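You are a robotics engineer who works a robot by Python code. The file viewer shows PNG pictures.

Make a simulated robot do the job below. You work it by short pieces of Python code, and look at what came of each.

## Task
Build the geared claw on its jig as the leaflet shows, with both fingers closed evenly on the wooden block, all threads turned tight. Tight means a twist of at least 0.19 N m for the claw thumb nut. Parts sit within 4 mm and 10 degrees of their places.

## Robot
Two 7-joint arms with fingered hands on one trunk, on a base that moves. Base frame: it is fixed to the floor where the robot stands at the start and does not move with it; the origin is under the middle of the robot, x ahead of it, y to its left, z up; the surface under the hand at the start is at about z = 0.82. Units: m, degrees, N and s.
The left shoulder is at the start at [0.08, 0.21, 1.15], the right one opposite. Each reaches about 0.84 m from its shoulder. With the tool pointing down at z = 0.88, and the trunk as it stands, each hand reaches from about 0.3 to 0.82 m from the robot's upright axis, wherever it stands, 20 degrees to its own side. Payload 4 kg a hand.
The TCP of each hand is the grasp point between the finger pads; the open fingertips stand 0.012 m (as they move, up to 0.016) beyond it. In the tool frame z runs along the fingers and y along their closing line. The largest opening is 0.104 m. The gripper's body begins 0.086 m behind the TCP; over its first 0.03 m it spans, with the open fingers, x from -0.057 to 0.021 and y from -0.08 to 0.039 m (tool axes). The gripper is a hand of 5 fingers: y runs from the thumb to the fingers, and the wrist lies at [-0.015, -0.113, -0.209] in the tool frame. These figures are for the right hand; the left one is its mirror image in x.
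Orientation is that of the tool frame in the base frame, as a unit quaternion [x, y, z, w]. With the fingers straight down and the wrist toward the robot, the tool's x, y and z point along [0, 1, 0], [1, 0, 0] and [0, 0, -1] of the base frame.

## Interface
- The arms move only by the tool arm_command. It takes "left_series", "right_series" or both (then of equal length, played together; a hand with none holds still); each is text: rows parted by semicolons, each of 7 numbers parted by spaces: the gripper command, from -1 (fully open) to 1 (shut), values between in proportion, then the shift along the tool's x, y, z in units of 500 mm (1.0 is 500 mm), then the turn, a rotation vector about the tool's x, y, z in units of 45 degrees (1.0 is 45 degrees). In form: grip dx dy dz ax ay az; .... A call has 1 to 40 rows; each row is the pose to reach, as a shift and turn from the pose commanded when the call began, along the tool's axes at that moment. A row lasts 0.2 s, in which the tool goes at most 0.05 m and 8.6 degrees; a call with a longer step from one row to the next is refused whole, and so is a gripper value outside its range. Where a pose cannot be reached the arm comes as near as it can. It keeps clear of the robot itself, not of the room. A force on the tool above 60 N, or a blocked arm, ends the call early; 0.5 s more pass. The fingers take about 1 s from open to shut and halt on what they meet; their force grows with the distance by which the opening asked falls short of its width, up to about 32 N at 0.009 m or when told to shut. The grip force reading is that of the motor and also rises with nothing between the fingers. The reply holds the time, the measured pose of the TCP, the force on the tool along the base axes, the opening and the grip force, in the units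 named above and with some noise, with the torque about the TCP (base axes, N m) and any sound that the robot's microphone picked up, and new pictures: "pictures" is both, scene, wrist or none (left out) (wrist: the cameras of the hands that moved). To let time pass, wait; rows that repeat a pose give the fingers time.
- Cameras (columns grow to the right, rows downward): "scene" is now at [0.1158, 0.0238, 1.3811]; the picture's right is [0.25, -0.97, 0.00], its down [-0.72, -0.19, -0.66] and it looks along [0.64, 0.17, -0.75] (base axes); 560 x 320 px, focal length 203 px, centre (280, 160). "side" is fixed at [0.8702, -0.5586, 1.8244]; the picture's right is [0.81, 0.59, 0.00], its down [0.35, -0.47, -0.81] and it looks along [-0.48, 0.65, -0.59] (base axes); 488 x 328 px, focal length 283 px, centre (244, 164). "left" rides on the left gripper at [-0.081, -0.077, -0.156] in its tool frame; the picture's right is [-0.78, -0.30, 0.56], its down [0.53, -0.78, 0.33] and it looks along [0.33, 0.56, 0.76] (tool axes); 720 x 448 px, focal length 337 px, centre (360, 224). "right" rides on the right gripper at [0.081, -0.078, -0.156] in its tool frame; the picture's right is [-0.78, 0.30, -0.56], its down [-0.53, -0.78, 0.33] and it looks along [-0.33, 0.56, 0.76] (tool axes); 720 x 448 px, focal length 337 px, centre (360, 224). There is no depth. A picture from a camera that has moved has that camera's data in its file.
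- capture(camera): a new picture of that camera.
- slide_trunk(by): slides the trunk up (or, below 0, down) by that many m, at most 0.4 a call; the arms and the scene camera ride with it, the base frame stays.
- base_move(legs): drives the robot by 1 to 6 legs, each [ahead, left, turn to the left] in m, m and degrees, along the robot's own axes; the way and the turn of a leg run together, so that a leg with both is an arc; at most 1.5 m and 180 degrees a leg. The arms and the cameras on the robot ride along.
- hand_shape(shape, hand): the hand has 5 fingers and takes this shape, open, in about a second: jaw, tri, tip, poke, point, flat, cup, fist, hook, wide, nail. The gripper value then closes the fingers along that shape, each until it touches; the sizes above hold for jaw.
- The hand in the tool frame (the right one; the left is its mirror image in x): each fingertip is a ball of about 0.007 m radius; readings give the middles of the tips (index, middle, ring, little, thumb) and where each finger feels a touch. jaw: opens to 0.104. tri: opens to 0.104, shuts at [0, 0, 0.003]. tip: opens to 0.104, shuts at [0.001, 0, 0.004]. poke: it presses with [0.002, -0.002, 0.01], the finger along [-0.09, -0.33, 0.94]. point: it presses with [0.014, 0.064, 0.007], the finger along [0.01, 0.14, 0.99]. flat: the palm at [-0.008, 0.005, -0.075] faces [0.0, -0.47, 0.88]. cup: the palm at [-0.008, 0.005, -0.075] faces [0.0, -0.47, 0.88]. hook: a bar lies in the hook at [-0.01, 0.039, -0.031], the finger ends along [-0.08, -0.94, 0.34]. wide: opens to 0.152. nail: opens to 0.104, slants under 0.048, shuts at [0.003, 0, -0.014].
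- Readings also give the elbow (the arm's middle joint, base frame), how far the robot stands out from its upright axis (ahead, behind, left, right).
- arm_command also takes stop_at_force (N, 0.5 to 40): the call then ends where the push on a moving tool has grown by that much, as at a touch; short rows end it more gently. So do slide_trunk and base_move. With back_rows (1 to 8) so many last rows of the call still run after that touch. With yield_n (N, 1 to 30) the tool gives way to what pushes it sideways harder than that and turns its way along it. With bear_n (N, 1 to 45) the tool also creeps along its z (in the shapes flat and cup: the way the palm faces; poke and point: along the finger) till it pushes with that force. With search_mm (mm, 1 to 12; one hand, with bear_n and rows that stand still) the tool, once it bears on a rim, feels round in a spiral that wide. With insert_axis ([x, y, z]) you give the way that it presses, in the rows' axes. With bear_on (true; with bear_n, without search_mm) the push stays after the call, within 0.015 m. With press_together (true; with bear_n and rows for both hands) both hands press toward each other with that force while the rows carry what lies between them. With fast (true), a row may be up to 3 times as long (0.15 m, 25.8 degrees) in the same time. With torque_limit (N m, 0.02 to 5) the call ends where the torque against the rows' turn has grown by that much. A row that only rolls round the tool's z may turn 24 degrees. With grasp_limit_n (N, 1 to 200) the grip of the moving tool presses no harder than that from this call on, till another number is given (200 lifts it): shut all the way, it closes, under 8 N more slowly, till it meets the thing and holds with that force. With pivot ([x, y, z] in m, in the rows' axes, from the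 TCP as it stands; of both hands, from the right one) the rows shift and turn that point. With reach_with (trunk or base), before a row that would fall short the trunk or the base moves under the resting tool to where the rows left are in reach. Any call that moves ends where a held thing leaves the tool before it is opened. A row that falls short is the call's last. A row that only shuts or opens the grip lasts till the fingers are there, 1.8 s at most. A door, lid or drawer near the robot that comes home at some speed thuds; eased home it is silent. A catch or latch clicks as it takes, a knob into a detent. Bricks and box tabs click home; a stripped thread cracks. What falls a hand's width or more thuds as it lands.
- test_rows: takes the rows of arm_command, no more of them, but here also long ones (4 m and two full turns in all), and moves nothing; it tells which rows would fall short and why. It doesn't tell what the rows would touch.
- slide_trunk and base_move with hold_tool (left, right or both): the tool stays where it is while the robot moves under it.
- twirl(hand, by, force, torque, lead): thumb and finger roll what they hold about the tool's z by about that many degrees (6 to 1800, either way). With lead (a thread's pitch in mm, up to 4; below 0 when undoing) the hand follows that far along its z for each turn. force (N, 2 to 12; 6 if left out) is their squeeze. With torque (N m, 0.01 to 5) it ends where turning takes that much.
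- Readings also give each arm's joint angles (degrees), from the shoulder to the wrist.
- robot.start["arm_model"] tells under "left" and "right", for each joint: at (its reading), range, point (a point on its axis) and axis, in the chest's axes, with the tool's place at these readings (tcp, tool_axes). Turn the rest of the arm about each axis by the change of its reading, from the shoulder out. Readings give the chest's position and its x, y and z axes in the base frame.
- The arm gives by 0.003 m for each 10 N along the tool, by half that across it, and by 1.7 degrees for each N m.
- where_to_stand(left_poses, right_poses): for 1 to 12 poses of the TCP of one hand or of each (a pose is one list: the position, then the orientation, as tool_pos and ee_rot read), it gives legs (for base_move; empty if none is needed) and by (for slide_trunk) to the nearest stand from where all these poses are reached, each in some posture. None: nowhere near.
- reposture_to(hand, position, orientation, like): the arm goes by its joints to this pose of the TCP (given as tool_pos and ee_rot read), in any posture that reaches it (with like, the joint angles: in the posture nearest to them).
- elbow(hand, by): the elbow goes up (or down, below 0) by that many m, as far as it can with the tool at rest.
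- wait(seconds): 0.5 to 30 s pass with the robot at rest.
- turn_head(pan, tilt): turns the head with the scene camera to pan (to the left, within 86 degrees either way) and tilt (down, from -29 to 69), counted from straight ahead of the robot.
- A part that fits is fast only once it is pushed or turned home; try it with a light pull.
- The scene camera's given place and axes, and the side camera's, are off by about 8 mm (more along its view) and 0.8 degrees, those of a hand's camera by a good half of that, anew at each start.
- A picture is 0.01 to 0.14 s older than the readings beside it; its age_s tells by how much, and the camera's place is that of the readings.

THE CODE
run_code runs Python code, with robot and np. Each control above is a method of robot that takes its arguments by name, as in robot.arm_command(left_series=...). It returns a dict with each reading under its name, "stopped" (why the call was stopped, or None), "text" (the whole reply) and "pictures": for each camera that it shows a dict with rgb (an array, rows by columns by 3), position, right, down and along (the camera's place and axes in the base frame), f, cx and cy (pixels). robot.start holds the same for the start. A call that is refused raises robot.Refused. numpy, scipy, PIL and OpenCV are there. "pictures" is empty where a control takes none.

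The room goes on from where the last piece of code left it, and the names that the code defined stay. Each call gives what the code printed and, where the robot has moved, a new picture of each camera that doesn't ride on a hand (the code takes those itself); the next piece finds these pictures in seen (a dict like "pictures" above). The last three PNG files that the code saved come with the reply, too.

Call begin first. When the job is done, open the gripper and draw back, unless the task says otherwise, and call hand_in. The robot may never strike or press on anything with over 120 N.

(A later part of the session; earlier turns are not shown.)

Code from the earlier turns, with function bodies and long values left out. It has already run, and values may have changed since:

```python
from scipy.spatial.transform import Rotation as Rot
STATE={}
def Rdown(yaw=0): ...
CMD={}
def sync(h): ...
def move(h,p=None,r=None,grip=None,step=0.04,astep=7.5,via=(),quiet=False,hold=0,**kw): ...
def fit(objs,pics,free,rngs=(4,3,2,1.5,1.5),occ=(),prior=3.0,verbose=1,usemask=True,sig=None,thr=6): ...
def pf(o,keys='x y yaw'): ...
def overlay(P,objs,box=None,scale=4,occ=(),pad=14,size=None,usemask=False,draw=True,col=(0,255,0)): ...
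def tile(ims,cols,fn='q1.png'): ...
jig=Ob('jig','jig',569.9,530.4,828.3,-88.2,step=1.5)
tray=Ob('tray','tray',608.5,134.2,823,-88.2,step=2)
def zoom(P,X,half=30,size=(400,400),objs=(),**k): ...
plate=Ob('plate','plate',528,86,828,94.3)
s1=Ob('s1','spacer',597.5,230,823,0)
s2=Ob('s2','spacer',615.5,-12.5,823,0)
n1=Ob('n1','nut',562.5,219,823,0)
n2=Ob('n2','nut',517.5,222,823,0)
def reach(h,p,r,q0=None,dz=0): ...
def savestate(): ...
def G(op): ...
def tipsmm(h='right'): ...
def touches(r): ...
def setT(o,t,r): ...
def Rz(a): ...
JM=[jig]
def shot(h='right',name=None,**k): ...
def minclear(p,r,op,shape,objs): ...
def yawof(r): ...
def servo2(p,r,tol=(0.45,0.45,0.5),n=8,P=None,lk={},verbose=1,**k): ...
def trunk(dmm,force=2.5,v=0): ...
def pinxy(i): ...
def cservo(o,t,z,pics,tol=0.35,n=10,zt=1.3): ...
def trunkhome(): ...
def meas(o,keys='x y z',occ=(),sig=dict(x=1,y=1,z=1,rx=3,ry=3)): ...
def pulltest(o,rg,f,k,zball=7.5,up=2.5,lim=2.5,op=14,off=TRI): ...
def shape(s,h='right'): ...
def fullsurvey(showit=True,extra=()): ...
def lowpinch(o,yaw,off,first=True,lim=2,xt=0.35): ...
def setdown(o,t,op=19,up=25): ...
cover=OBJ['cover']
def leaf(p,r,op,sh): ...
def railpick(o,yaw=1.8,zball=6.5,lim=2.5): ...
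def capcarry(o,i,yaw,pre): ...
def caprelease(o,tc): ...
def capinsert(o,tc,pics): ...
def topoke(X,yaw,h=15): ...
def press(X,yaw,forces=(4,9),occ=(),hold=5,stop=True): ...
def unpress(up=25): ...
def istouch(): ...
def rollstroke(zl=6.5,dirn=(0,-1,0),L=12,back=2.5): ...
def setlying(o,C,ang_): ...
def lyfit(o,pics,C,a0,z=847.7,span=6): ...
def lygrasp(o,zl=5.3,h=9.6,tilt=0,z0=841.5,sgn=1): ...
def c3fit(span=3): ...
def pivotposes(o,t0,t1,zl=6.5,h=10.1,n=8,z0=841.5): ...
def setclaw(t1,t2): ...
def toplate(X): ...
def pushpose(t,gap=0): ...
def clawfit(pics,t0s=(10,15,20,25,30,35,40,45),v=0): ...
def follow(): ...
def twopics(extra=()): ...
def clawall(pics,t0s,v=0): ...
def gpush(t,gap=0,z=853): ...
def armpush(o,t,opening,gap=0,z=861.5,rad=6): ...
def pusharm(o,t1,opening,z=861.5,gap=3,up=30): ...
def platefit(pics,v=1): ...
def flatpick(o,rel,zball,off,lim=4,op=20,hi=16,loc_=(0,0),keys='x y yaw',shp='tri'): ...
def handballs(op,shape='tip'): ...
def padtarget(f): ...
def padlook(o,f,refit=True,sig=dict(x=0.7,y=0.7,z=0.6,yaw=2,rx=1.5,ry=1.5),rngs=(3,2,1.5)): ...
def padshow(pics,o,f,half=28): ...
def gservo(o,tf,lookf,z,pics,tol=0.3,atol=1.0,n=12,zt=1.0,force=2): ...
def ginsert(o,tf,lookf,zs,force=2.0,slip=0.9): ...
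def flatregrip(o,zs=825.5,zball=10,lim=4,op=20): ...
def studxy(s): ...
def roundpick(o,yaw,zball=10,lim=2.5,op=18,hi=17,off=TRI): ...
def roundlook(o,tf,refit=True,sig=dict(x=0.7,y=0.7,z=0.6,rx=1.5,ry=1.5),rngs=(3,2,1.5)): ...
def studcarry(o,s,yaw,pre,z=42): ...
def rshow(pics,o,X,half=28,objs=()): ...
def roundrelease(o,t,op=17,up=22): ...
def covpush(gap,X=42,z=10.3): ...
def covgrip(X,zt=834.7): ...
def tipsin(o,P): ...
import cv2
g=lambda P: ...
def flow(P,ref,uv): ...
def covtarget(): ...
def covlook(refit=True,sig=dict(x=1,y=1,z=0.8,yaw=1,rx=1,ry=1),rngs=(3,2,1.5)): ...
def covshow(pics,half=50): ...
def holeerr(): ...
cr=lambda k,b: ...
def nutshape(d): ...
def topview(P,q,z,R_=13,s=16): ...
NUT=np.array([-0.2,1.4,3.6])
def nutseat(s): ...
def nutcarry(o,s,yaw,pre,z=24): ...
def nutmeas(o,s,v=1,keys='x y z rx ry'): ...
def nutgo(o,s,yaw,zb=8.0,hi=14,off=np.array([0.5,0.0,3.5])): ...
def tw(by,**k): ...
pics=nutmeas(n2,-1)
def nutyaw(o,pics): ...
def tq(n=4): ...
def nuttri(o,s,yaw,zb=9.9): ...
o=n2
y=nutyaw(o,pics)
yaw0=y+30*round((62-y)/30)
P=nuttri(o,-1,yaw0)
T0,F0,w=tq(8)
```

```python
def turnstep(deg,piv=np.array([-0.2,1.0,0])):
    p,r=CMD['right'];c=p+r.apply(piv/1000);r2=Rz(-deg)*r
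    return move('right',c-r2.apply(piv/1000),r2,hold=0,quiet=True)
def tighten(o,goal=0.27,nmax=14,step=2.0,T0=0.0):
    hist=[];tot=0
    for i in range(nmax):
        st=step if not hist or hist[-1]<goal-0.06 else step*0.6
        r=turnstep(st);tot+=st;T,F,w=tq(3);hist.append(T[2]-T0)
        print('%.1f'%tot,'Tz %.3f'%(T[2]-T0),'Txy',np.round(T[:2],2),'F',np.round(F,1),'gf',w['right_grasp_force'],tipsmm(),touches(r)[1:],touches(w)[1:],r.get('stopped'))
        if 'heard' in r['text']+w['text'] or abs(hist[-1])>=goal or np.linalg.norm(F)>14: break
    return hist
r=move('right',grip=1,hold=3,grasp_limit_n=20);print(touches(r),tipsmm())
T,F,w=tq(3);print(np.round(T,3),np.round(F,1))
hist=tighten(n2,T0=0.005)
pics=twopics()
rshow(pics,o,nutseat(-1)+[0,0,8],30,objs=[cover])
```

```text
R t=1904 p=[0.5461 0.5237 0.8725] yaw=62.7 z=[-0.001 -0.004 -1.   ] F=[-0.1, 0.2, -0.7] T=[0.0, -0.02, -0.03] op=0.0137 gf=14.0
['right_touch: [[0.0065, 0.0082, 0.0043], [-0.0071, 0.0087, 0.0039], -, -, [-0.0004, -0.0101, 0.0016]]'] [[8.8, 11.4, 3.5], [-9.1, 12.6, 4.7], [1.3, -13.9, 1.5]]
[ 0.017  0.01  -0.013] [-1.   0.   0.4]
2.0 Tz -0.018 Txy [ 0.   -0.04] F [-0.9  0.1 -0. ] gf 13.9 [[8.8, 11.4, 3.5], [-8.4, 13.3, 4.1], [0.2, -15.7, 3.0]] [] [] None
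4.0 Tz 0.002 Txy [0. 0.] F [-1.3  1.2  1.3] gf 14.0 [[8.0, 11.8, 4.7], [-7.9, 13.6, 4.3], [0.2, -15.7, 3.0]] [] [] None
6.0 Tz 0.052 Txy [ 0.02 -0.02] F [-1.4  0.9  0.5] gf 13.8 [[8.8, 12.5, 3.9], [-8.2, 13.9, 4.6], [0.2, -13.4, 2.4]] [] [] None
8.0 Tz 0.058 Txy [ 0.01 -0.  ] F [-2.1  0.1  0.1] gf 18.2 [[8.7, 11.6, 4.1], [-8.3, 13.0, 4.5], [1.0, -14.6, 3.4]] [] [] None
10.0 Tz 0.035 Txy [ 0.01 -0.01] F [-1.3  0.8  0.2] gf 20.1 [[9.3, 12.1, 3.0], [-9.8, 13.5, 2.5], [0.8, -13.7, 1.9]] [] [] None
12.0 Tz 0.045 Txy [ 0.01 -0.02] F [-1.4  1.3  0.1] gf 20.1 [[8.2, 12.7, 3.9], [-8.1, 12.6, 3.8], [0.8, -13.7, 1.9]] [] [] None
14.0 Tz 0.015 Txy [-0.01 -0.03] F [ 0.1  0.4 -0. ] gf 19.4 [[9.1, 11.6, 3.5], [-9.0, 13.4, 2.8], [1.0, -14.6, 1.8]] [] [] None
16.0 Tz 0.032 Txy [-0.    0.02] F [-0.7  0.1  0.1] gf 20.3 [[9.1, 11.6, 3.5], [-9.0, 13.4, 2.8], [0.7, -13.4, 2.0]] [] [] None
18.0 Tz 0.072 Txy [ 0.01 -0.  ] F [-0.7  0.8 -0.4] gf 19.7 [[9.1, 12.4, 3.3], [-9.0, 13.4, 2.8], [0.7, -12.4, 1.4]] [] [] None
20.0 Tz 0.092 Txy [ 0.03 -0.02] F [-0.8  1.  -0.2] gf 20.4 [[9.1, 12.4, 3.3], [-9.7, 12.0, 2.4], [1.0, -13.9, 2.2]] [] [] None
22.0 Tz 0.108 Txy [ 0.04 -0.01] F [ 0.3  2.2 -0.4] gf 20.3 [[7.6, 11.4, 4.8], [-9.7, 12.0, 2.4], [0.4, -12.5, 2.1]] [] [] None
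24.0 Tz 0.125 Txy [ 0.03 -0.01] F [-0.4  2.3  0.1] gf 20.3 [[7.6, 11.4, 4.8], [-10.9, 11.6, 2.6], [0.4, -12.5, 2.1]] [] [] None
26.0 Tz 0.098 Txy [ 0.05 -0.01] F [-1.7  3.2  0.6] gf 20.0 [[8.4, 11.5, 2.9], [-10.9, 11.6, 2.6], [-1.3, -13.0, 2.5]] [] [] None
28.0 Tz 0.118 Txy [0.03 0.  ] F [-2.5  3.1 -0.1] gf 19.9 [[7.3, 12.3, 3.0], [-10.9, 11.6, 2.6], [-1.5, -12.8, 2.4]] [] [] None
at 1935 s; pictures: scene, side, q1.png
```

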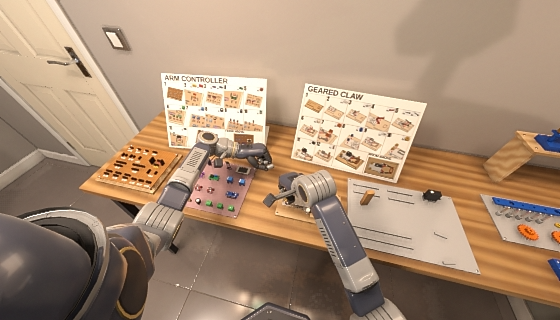

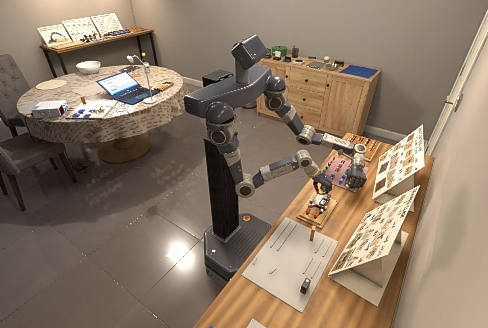

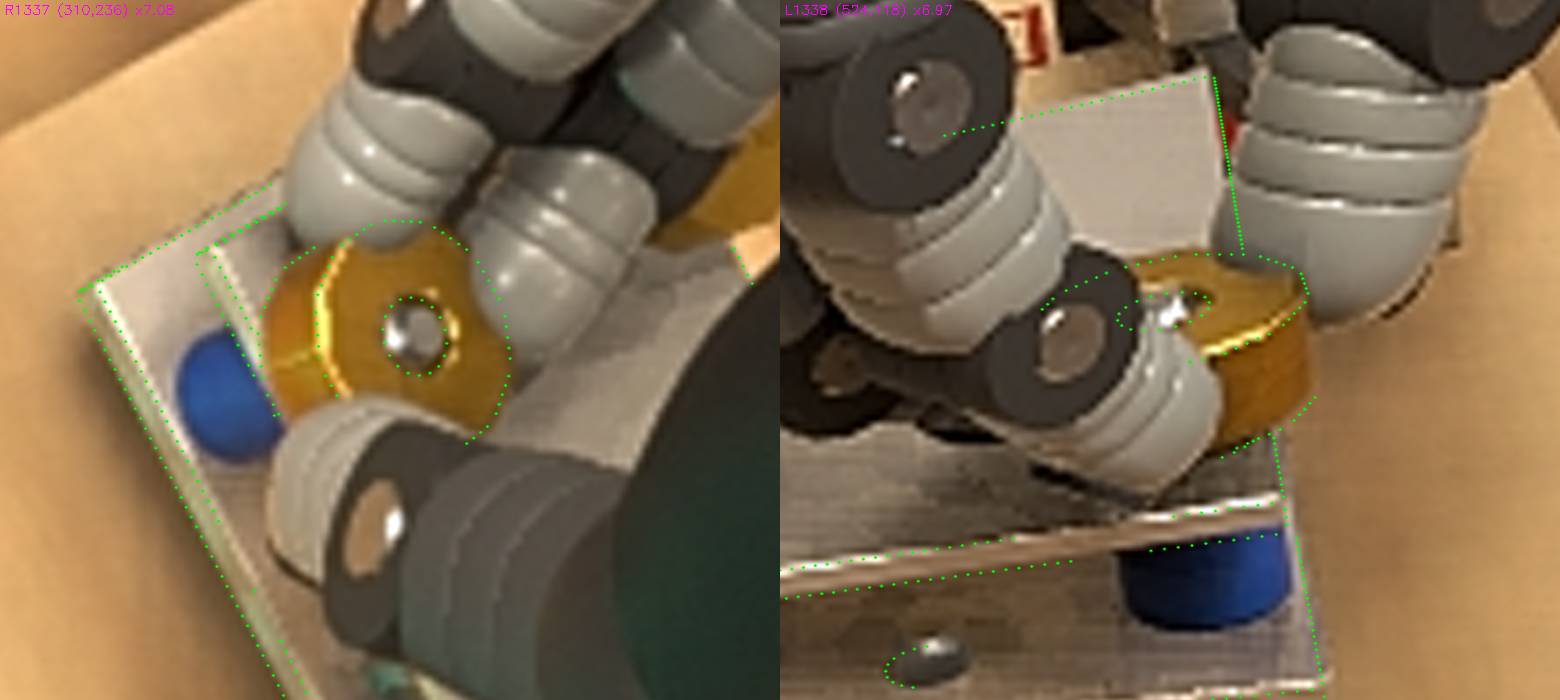

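```python
P0=pics[0]
hist=tighten(n2,T0=0.005,step=3,nmax=10)
pics=twopics();print(yawof(CMD['right'][1]))
def nuttop(P,o): return cv2.resize(topview(P,o,11.8,R_=14),(500,500))
tile([nuttop(P,n2),nuttop(P0,n2),nuttop(pics[0],n2)],3)
```

```text
3.0 Tz 0.138 Txy [ 0.02 -0.02] F [-1.   3.  -0.1] gf 20.0 [[8.3, 11.7, 3.0], [-10.9, 11.6, 2.6], [-1.5, -12.8, 2.4]] [] [] None
6.0 Tz 0.125 Txy [0.05 0.  ] F [-0.6  3.6 -0.2] gf 20.1 [[8.3, 11.7, 3.0], [-10.9, 11.6, 2.6], [-1.5, -12.8, 2.4]] [] [] None
9.0 Tz 0.138 Txy [ 0.01 -0.01] F [-1.6  3.6  0.2] gf 19.6 [[8.3, 11.7, 3.0], [-10.9, 11.6, 2.6], [-1.5, -12.8, 2.4]] [] [] None
12.0 Tz 0.168 Txy [ 0.02 -0.01] F [-1.4  3.2  0.3] gf 19.8 [[8.3, 11.7, 3.0], [-10.9, 11.6, 2.6], [-1.5, -12.8, 2.4]] [] [] None
15.0 Tz 0.138 Txy [0.03 0.01] F [-0.9  3.6 -0.2] gf 19.7 [[8.0, 10.7, 2.2], [-10.9, 11.6, 2.6], [-1.5, -12.8, 2.4]] [] [] None
18.0 Tz 0.128 Txy [0.01 0.  ] F [-0.8  3.   0.1] gf 20.0 [[8.4, 11.1, 3.5], [-8.8, 11.9, 2.8], [-1.1, -13.7, 1.9]] [] [] None
21.0 Tz 0.165 Txy [0.02 0.  ] F [-1.6  3.2 -0.3] gf 20.3 [[8.4, 11.1, 3.5], [-8.8, 11.9, 2.8], [0.2, -13.2, 2.2]] [] [] None
24.0 Tz 0.168 Txy [0.01 0.01] F [-0.7  2.3  0.1] gf 20.2 [[8.4, 11.1, 3.5], [-8.4, 11.8, 3.7], [1.1, -13.9, 1.6]] [] [] None
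27.0 Tz 0.158 Txy [ 0.02 -0.01] F [1.3 2.  0.5] gf 19.5 [[8.3, 12.0, 3.1], [-8.1, 12.3, 3.5], [0.4, -13.0, 2.3]] [] [] None
30.0 Tz 0.148 Txy [ 0.03 -0.03] F [0.5 1.1 0. ] gf 19.8 [[8.5, 10.9, 3.4], [-7.5, 12.5, 3.7], [0.2, -12.9, 1.9]] [] [] None
4.576385049362947
at 1956 s; pictures: scene, side, q1.png
```

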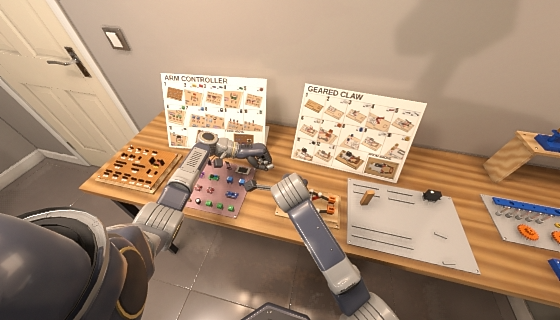

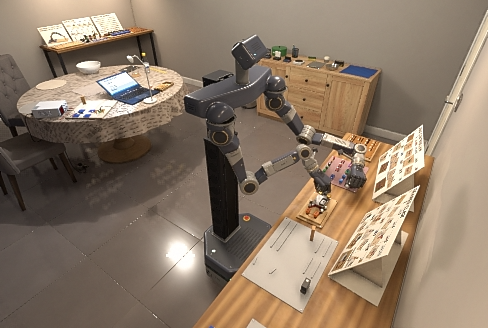

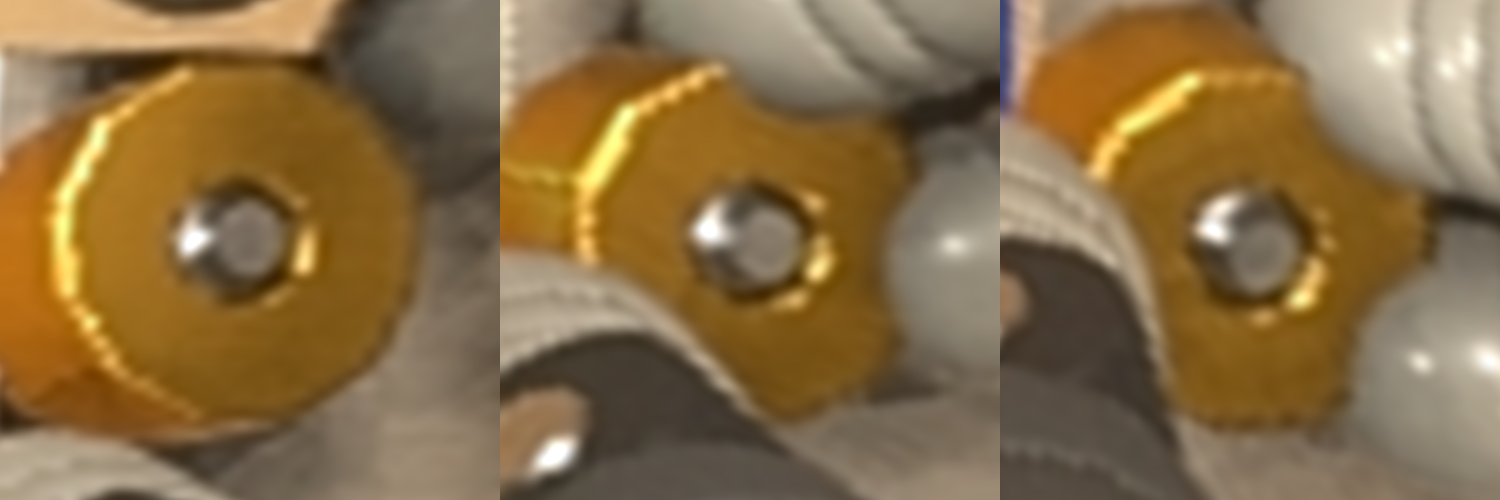

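```python
P1=pics[0]
hist=tighten(n2,T0=0.005,step=3,nmax=2);P2=twopics()[0]
hist=tighten(n2,T0=0.005,step=3,nmax=2);P3=twopics()[0]
tile([nuttop(P1,n2),nuttop(P2,n2),nuttop(P3,n2)]+[overlay(Q,[],(335,250,410,325),size=(500,500)) for Q in(P1,P2,P3)],3)
print([round(yawof(Q['vr']),1) for Q in(P0,P1,P2,P3)])
```

```text
3.0 Tz 0.178 Txy [-0.  0.] F [-0.1  1.4  0.4] gf 20.2 [[9.1, 11.1, 3.5], [-7.5, 12.5, 3.7], [1.1, -14.3, 1.5]] [] [] None
6.0 Tz 0.172 Txy [ 0.01 -0.02] F [-0.2  1.3 -0. ] gf 19.7 [[9.1, 11.1, 3.5], [-7.9, 11.3, 3.5], [1.1, -14.3, 1.5]] [] [] None
3.0 Tz 0.215 Txy [ 0.01 -0.01] F [-1.1  1.5 -0.5] gf 19.6 [[9.1, 11.1, 3.5], [-7.9, 11.3, 3.5], [1.1, -14.3, 1.5]] [] [] None
4.8 Tz 0.182 Txy [ 0.01 -0.03] F [0.8 2.2 0. ] gf 19.4 [[9.1, 11.1, 3.5], [-7.7, 12.9, 4.1], [1.1, -14.3, 1.5]] [] [] None
[np.float64(35.3), np.float64(5.3), np.float64(-0.8), np.float64(-5.5)]
at 1964 s; pictures: scene, side, q1.png
```

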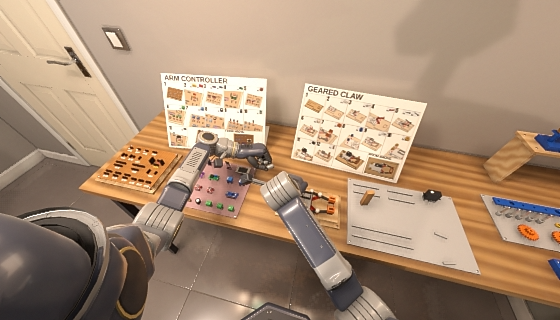

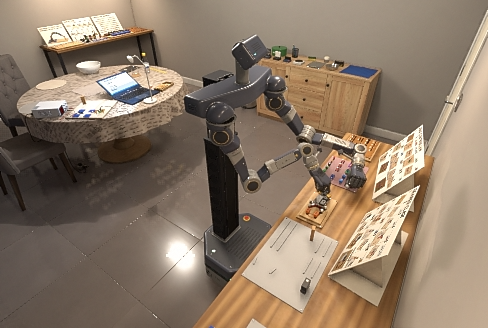

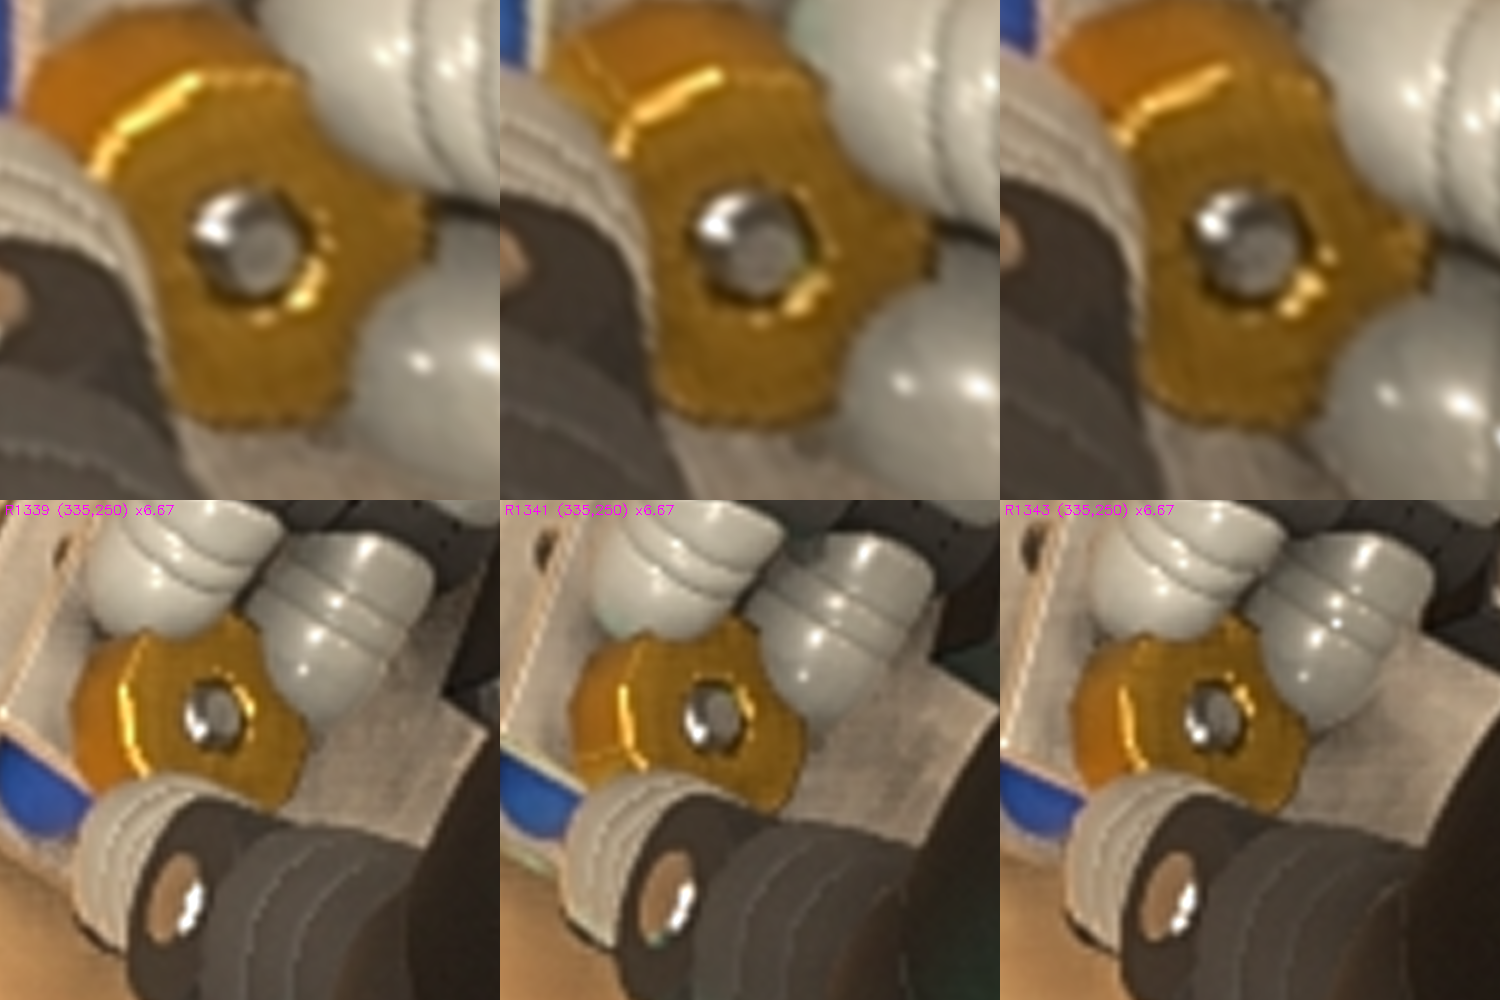

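```python
def tighten2(goal=0.255,nmax=10,step=3.0,T0=0.005,ymin=-40):
    hist=[];tot=0
    for i in range(nmax):
        if yawof(CMD['right'][1])-step<ymin: break
        r=turnstep(step);tot+=step;T,F,w=tq(6 if (hist and hist[-1]>0.17) else 3);hist.append(T[2]-T0)
        print('%.1f'%tot,'yaw %.0f'%yawof(CMD['right'][1]),'Tz %.3f'%(T[2]-T0),'Txy',np.round(T[:2],2),'F',np.round(F,1),'gf',w['right_grasp_force'],touches(w)[0].count('[')-1,touches(r)[1:],touches(w)[1:],r.get('stopped'))
        if 'heard' in r['text']+w['text'] or (len(hist)>1 and np.mean(hist[-2:])>=goal) or hist[-1]>goal+0.04 or np.linalg.norm(F)>14: break
    return hist
hist=tighten2(nmax=11)
T,F,w=tq(10);print('held torque',np.round(T,3),touches(w))
P4=twopics()[0]
tile([nuttop(P3,n2),nuttop(P4,n2),overlay(P4,[],(335,250,410,325),size=(500,500))],3)
```

```text
3.0 yaw -9 Tz 0.178 Txy [ 0.03 -0.03] F [-0.6  2.2  0.2] gf 20.3 3 [] [] None
6.0 yaw -12 Tz 0.193 Txy [ 0.02 -0.  ] F [-0.4  1.9  0. ] gf 19.8 3 [] [] None
9.0 yaw -15 Tz 0.200 Txy [ 0.   -0.01] F [-1.2  1.7  0.5] gf 19.6 3 [] [] None
12.0 yaw -18 Tz 0.210 Txy [ 0.   -0.03] F [-1.1  1.3  1.1] gf 20.2 3 [] [] None
15.0 yaw -21 Tz 0.190 Txy [0.02 0.01] F [-2.5  0.7  0.3] gf 20.2 3 [] [] None
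18.0 yaw -24 Tz 0.227 Txy [0.   0.01] F [-1.9  1.4  0.2] gf 20.1 3 [] [] None
21.0 yaw -27 Tz 0.242 Txy [ 0.   -0.02] F [-1.3  1.   0.2] gf 19.9 3 [] [] None
24.0 yaw -30 Tz 0.240 Txy [-0.02 -0.02] F [-0.8  1.4 -0.5] gf 19.7 3 [] [] None
Traceback (most recent call last):
  File "code310", line 10, in <module>
    hist=tighten2(nmax=11)
  File "code310", line 7, in tighten2
    print('%.1f'%tot,'yaw %.0f'%yawof(CMD['right'][1]),'Tz %.3f'%(T[2]-T0),'Txy',np.round(T[:2],2),'F',np.round(F,1),'gf',w['right_grasp_force'],touches(w)[0].count('[')-1,touches(r)[1:],touches(w)[1:],r.get('stopped'))
                                                                                                                                                 ~~~~~~~~~~^^^
IndexError: list index out of range
at 1995 s; pictures: scene, side
```

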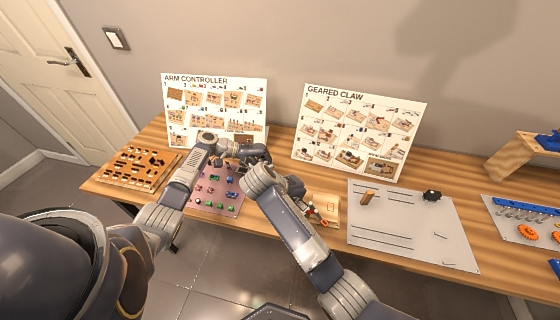

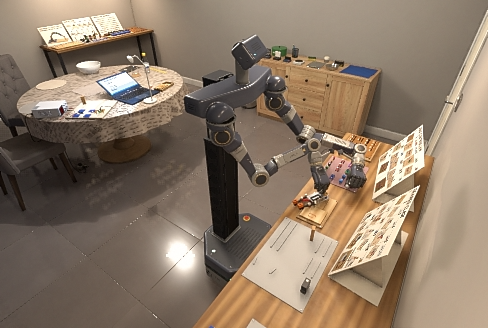

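```python
w=robot.wait(seconds=0.5);STATE.update({k_:v_ for k_,v_ in w.items() if k_.startswith(('left','right'))});print(w['text'])
P=shot(marks=[jig,tray],occ=[q for q in JM if q is not jig]);Q=shot('left',marks=[jig,tray],occ=[q for q in JM if q is not jig])
tile([cv2.resize(P['rgb'],(1440,896),interpolation=cv2.INTER_CUBIC)],1,'q1.png')
tile([overlay(Q,[],(380,20,720,320),size=(1190,1050))],1,'q2.png')
```

```text
clock: 1995.4
left_tool_pos: [0.6564, 0.6165, 0.8697]
left_ee_rot: [0.926, 0.23, -0.072, 0.292]
left_force: [-0.6, 0.7, 0.5]
left_mean force: [-0.08, 0.05, -0.04]
left_ft_torque: [-0.03, 0.0, 0.02]
left_opening: 0.0001
left_grasp_force: 0.0
left_shape: fist
left_fingertips: [[-0.006, -0.0051, -0.0584], [0.0099, -0.0068, -0.0584], [0.0246, -0.0105, -0.062], [0.0371, -0.0096, -0.067], [-0.0193, 0.018, -0.0186]]
left_joint angles: [37.8, 43.7, -39.8, 45.9, 96.8, -80.1, -77.3]
left_elbow: [0.3155, 0.782, 0.9988]
right_tool_pos: [0.5468, 0.5262, 0.8728]
right_ee_rot: [0.88, 0.475, -0.002, -0.003]
right_force: [-0.9, 0.7, 0.9]
right_mean force: [-0.58, -0.46, 0.42]
right_ft_torque: [0.01, 0.01, 0.01]
right_opening: 0.0001
right_grasp_force: 20.1
right_shape: tri
right_fingertips: [[0.0067, -0.0008, 0.0015], [-0.0099, -0.0059, -0.0025], [-0.0259, -0.0044, -0.0654], [-0.0356, -0.0066, -0.0699], [0.0008, 0.0111, -0.0052]]
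right_joint angles: [-43.8, 36.6, -12.0, 71.9, -30.3, -103.2, 77.9]
right_elbow: [0.2861, 0.3425, 0.9744]
trunk travel left (down, up): [-0.602, 0.238]
robot x, y, heading: [0.0843, 0.4428, -0.7]
stands out: [0.634, 0.27, 0.44, 0.3]
chest position: [0.0893, 0.445, 1.2269]
chest axes: [[0.9999, -0.0106, -0.0025], [0.0106, 0.9999, -0.0013], [0.0025, 0.0013, 1.0]]
head pan, tilt: [14.7, 48.4]
loc R1345: edges 877 (0.11) pts 186 (0.29) tool=[547.03 525.48 874.16] sd=[0.07 0.09 0.17] | -meas [ 0.2 -0.7  1.4] [-0.07  0.1   0.13] | -cmd [0.4 1.1 1.5] [0.27 0.16 0.07]
loc L1346: edges 1299 (0.13) pts 106 (0.36) tool=[656.38 616.77 869.96] sd=[0.09 0.13 0.12] | -meas [-0.   0.3  0.3] [-0.04  0.14  0.04] | -cmd [0.5 1.  0.3] [-0.15  0.11  0.05]
at 1995 s; pictures: scene, side, q1.png, q2.png
```

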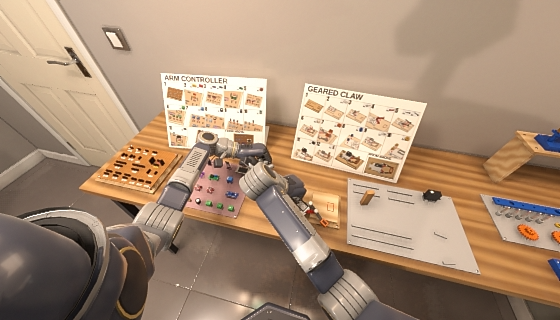

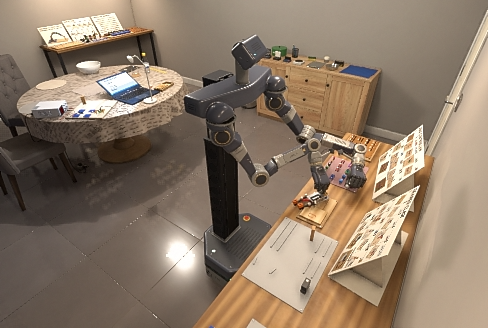

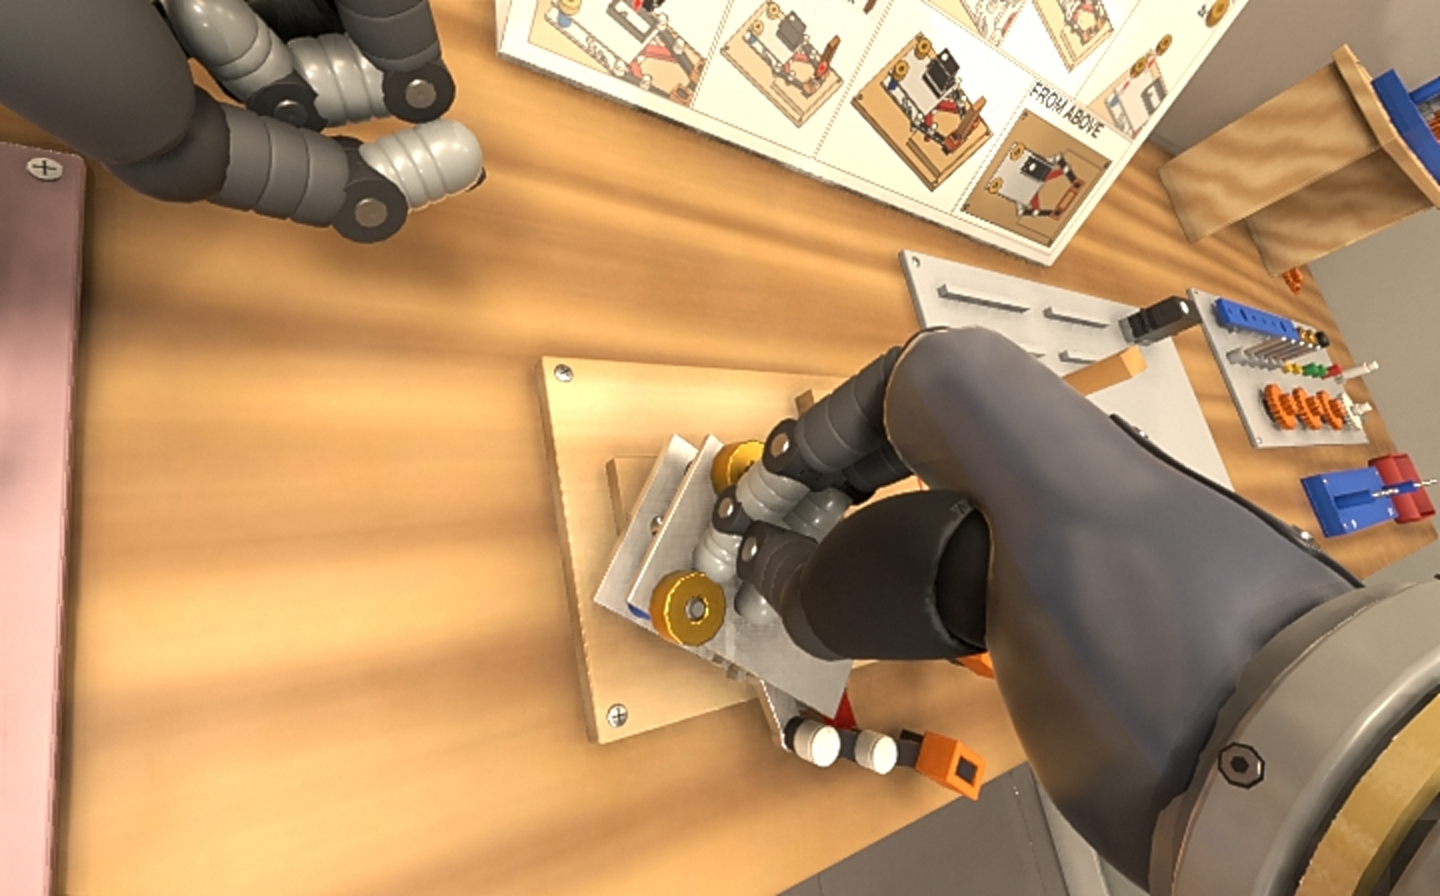

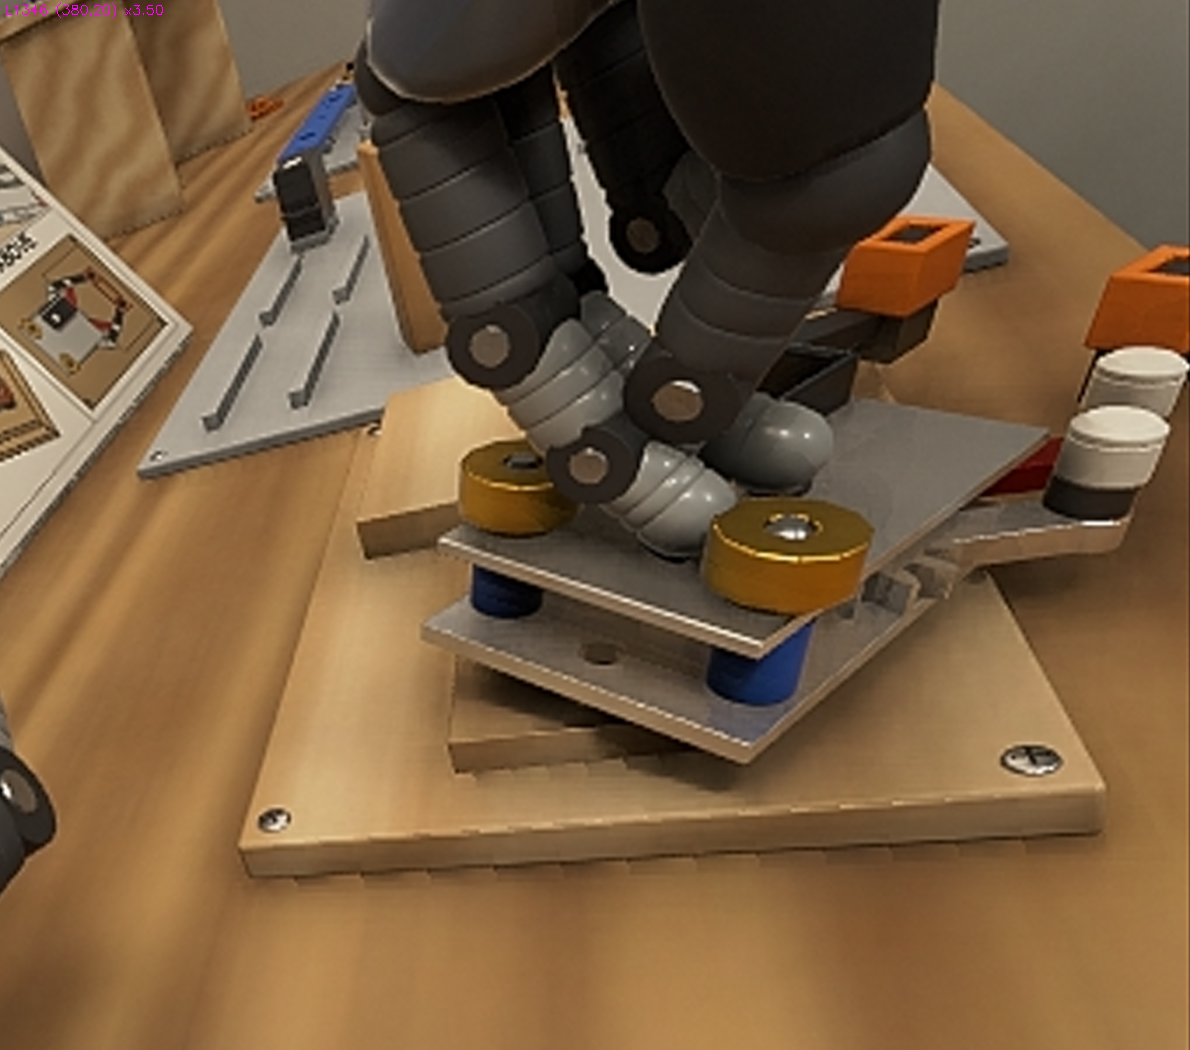

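```python
savestate();OLD={q.name:dict(q.v) for q in JM}
def tri2(P,a,Q,b):
    rs=[]
    for V,uv in((P,a),(Q,b)):
        d=V['along']+V['right']*(uv[0]-V['cx'])/V['f']+V['down']*(uv[1]-V['cy'])/V['f'];rs.append((V['position']*1000,d/np.linalg.norm(d)))
    A=sum(np.eye(3)-np.outer(d,d) for c,d in rs);b_=sum((np.eye(3)-np.outer(d,d))@c for c,d in rs);return np.linalg.solve(A,b_)
qq=lambda x,y:(380+x/3.5,20+y/3.5);pp=lambda x,y:(x/2,y/2)
W=np.array([tri2(P,pp(695,608),Q,qq(790,527)),tri2(P,pp(597,600),Q,qq(750,742)),tri2(P,pp(675,435),Q,qq(422,626)),tri2(P,pp(836,714),Q,qq(1047,430)),tri2(P,pp(712,435),Q,qq(440,538))])
L=np.array([[6,-22.1,33.5],[-10,-29.6,4],[-10,29.6,4],[84.7,-28.3,21.6],[-7.6,28.3,21.6]])
R_,rs=Rot.align_vectors(W-W.mean(0),L-L.mean(0));t_=W.mean(0)-R_.apply(L.mean(0));print(np.round(W,1),rs)
# rigid offsets of everything to the plate, as they were before
def relto(o,base):
    t,Rm=base.T();a,Ra=o.T();return Rm.T@(a-t),Rot.from_matrix(Rm.T@Ra)
RIG={q.name:relto(q,plate) for q in JM if q not in(jig,plate)}
RIG['cover']=(np.array([6.0,-0.1,18.6]),Rot.identity())
for q,s in((n1,1),(n2,-1)): RIG[q.name]=(np.array([6.0,s*22.1,21.6]),RIG[q.name][1])
for q,s in((s2,1),(s1,-1)): RIG[q.name]=(np.array([6.0,s*22.1,4.1]),Rot.identity())
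def rigid():
    t,Rm=plate.T();Rr=Rot.from_matrix(Rm)
    for q in JM:
        if q.name in RIG: setT(q,t+Rr.apply(RIG[q.name][0]),Rr*RIG[q.name][1])
setT(plate,t_,R_);rigid();print(plate)
K6='x y z yaw rx ry'
fit([plate],[P,Q],pf(plate,K6),occ=[cover,n1,n2,s1,s2],thr=4,rngs=(5,4,3,2,1.5))
fit([cover],[P,Q],pf(cover,K6),occ=[n1,n2],thr=4,rngs=(5,4,3,2,1.5))
tile([zoom(V,plate.w(40,0,10),85,(780,700),objs=[plate,cover,n1,n2,jig],occ=JM,usemask=True) for V in(P,Q)],2)
```

```text
[[537.6 541.8 872.6]
 [546.  557.5 844.1]
 [595.6 527.8 856.1]
 [496.2 476.  848.2]
 [589.3 525.4 873.1]] 1.9799573591511366
plate x=567.09 y=534.38 z=845.06 yaw=-121.02 rx=0.57 ry=-14.34
n=622 med=0.31 | plate.x=566.99(0.05) plate.y=534.44(0.12) plate.z=845.07(0.11) plate.yaw=-119.24(0.10) plate.rx=1.67(0.20) plate.ry=-15.98(0.18)
n=582 med=0.27 | cover.x=559.60(0.05) cover.y=528.77(0.11) cover.z=862.32(0.09) cover.yaw=-122.19(0.09) cover.rx=-0.18(0.12) cover.ry=-14.60(0.14)
at 1995 s; pictures: q1.png
```

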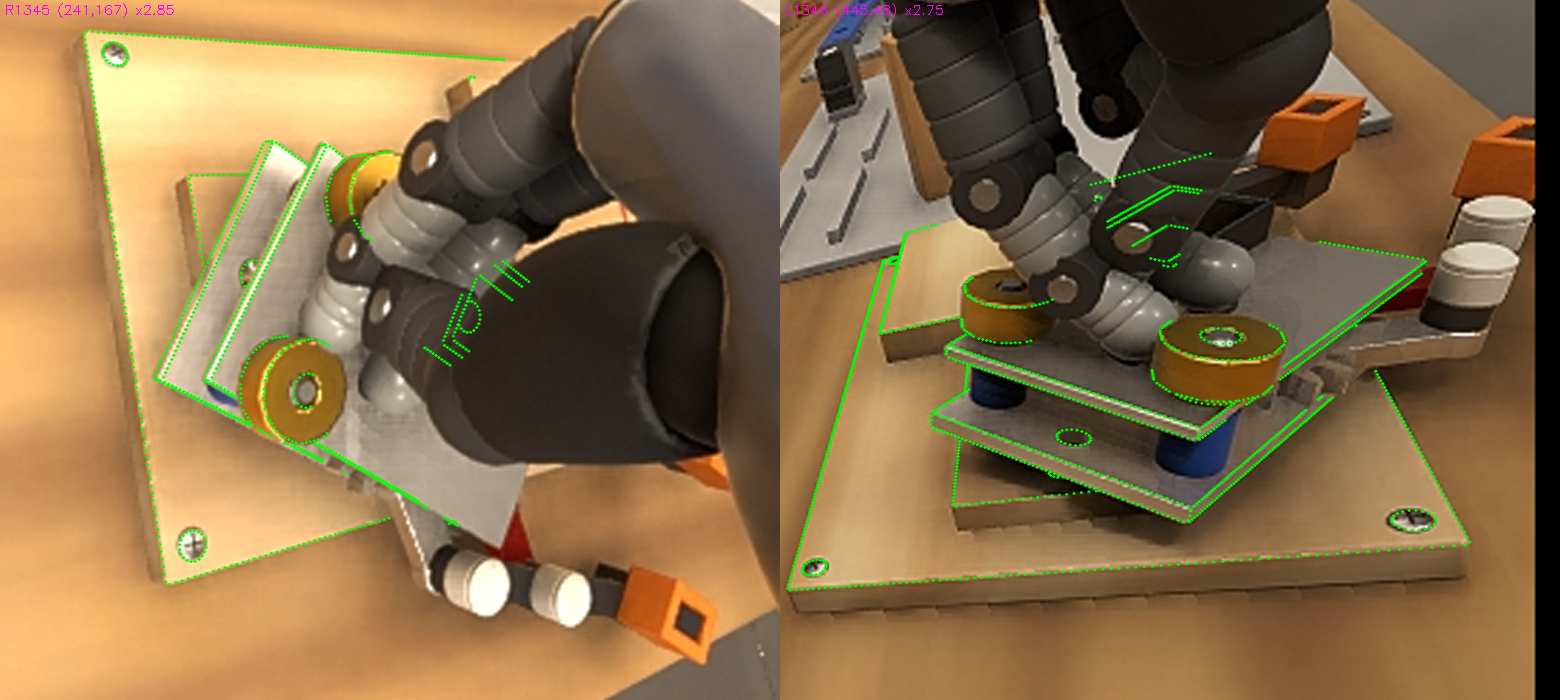

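```python
sync('right');sync('left')
def asmlook(v=1,rngs=(3,2,1.5)):
    mv=[q for q in JM if q is not jig]
    P=shot(marks=[jig,tray],occ=mv,verbose=0);Q=shot('left',marks=[jig,tray],occ=mv,verbose=0)
    fit([cover],[P,Q],pf(cover,K6),occ=[n1,n2],thr=4,rngs=rngs,verbose=v)
    fit([plate],[P,Q],pf(plate,K6),occ=[cover,n1,n2,s1,s2],thr=4,rngs=rngs,verbose=v)
    return [P,Q]
r=trunk(4,1.5,1);print(touches(r));pics=asmlook()
if not r.get('stopped'):
    r=trunk(10,1.5,1);print(touches(r))
    move('right',CMD['right'][0]+[0,0,0.035],step=0.006,hold=1,quiet=True);pics=asmlook()
tile([zoom(V,plate.w(60,0,10),120,(780,700),objs=[plate,cover,n1,n2,jig],occ=JM,usemask=True) for V in pics],2)
```

```text
['stopped: the held thing left the tool; the commanded pose is now the measured one'] F [0.3, -0.9, -0.3]
[]
n=588 med=0.27 | cover.x=559.72(0.05) cover.y=528.84(0.11) cover.z=862.44(0.09) cover.yaw=-122.15(0.09) cover.rx=-0.03(0.12) cover.ry=-14.57(0.14)
n=616 med=0.28 | plate.x=566.97(0.05) plate.y=534.91(0.12) plate.z=845.60(0.11) plate.yaw=-119.91(0.11) plate.rx=1.10(0.19) plate.ry=-15.23(0.17)
at 1996 s; pictures: scene, side, q1.png
```

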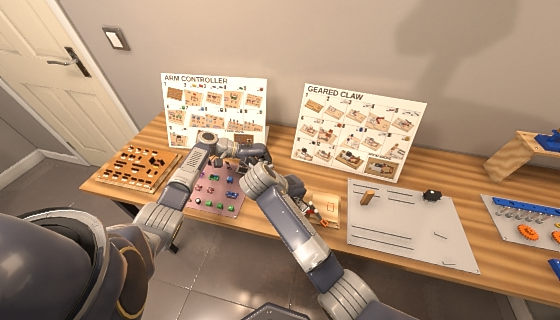

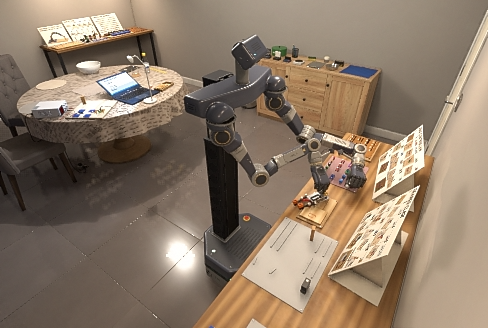

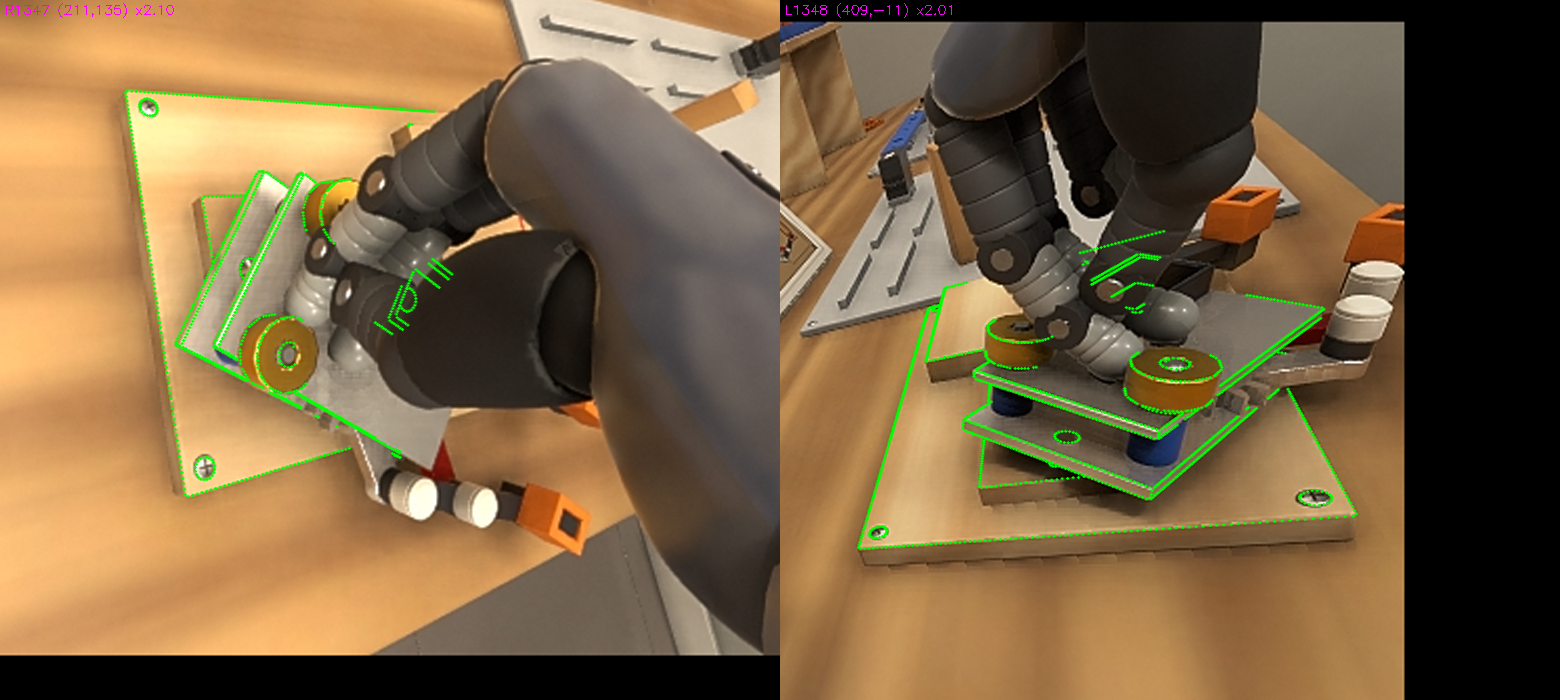

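```python
r=trunk(4,1.5,1);print(touches(r))
if not r.get('stopped'):
    r=trunk(10,1.5,1);print(touches(r))
    r=move('right',CMD['right'][0]+[0,0,0.035],step=0.006,hold=1,quiet=True)
pics=asmlook()
tile([zoom(V,plate.w(60,0,10),120,(780,700),objs=[plate,cover,n1,n2,jig],occ=JM,usemask=True) for V in pics],2)
```

```text
[] F [0.3, 1.0, 1.2]
[]
[] F [0.0, 0.5, 0.6]
[]
n=997 med=0.22 | cover.x=560.03(0.05) cover.y=529.99(0.10) cover.z=862.97(0.09) cover.yaw=-122.16(0.07) cover.rx=0.08(0.07) cover.ry=-14.62(0.10)
n=603 med=0.21 | plate.x=566.93(0.05) plate.y=535.31(0.11) plate.z=845.95(0.11) plate.yaw=-120.50(0.11) plate.rx=0.63(0.20) plate.ry=-14.81(0.17)
at 2000 s; pictures: scene, side, q1.png
```

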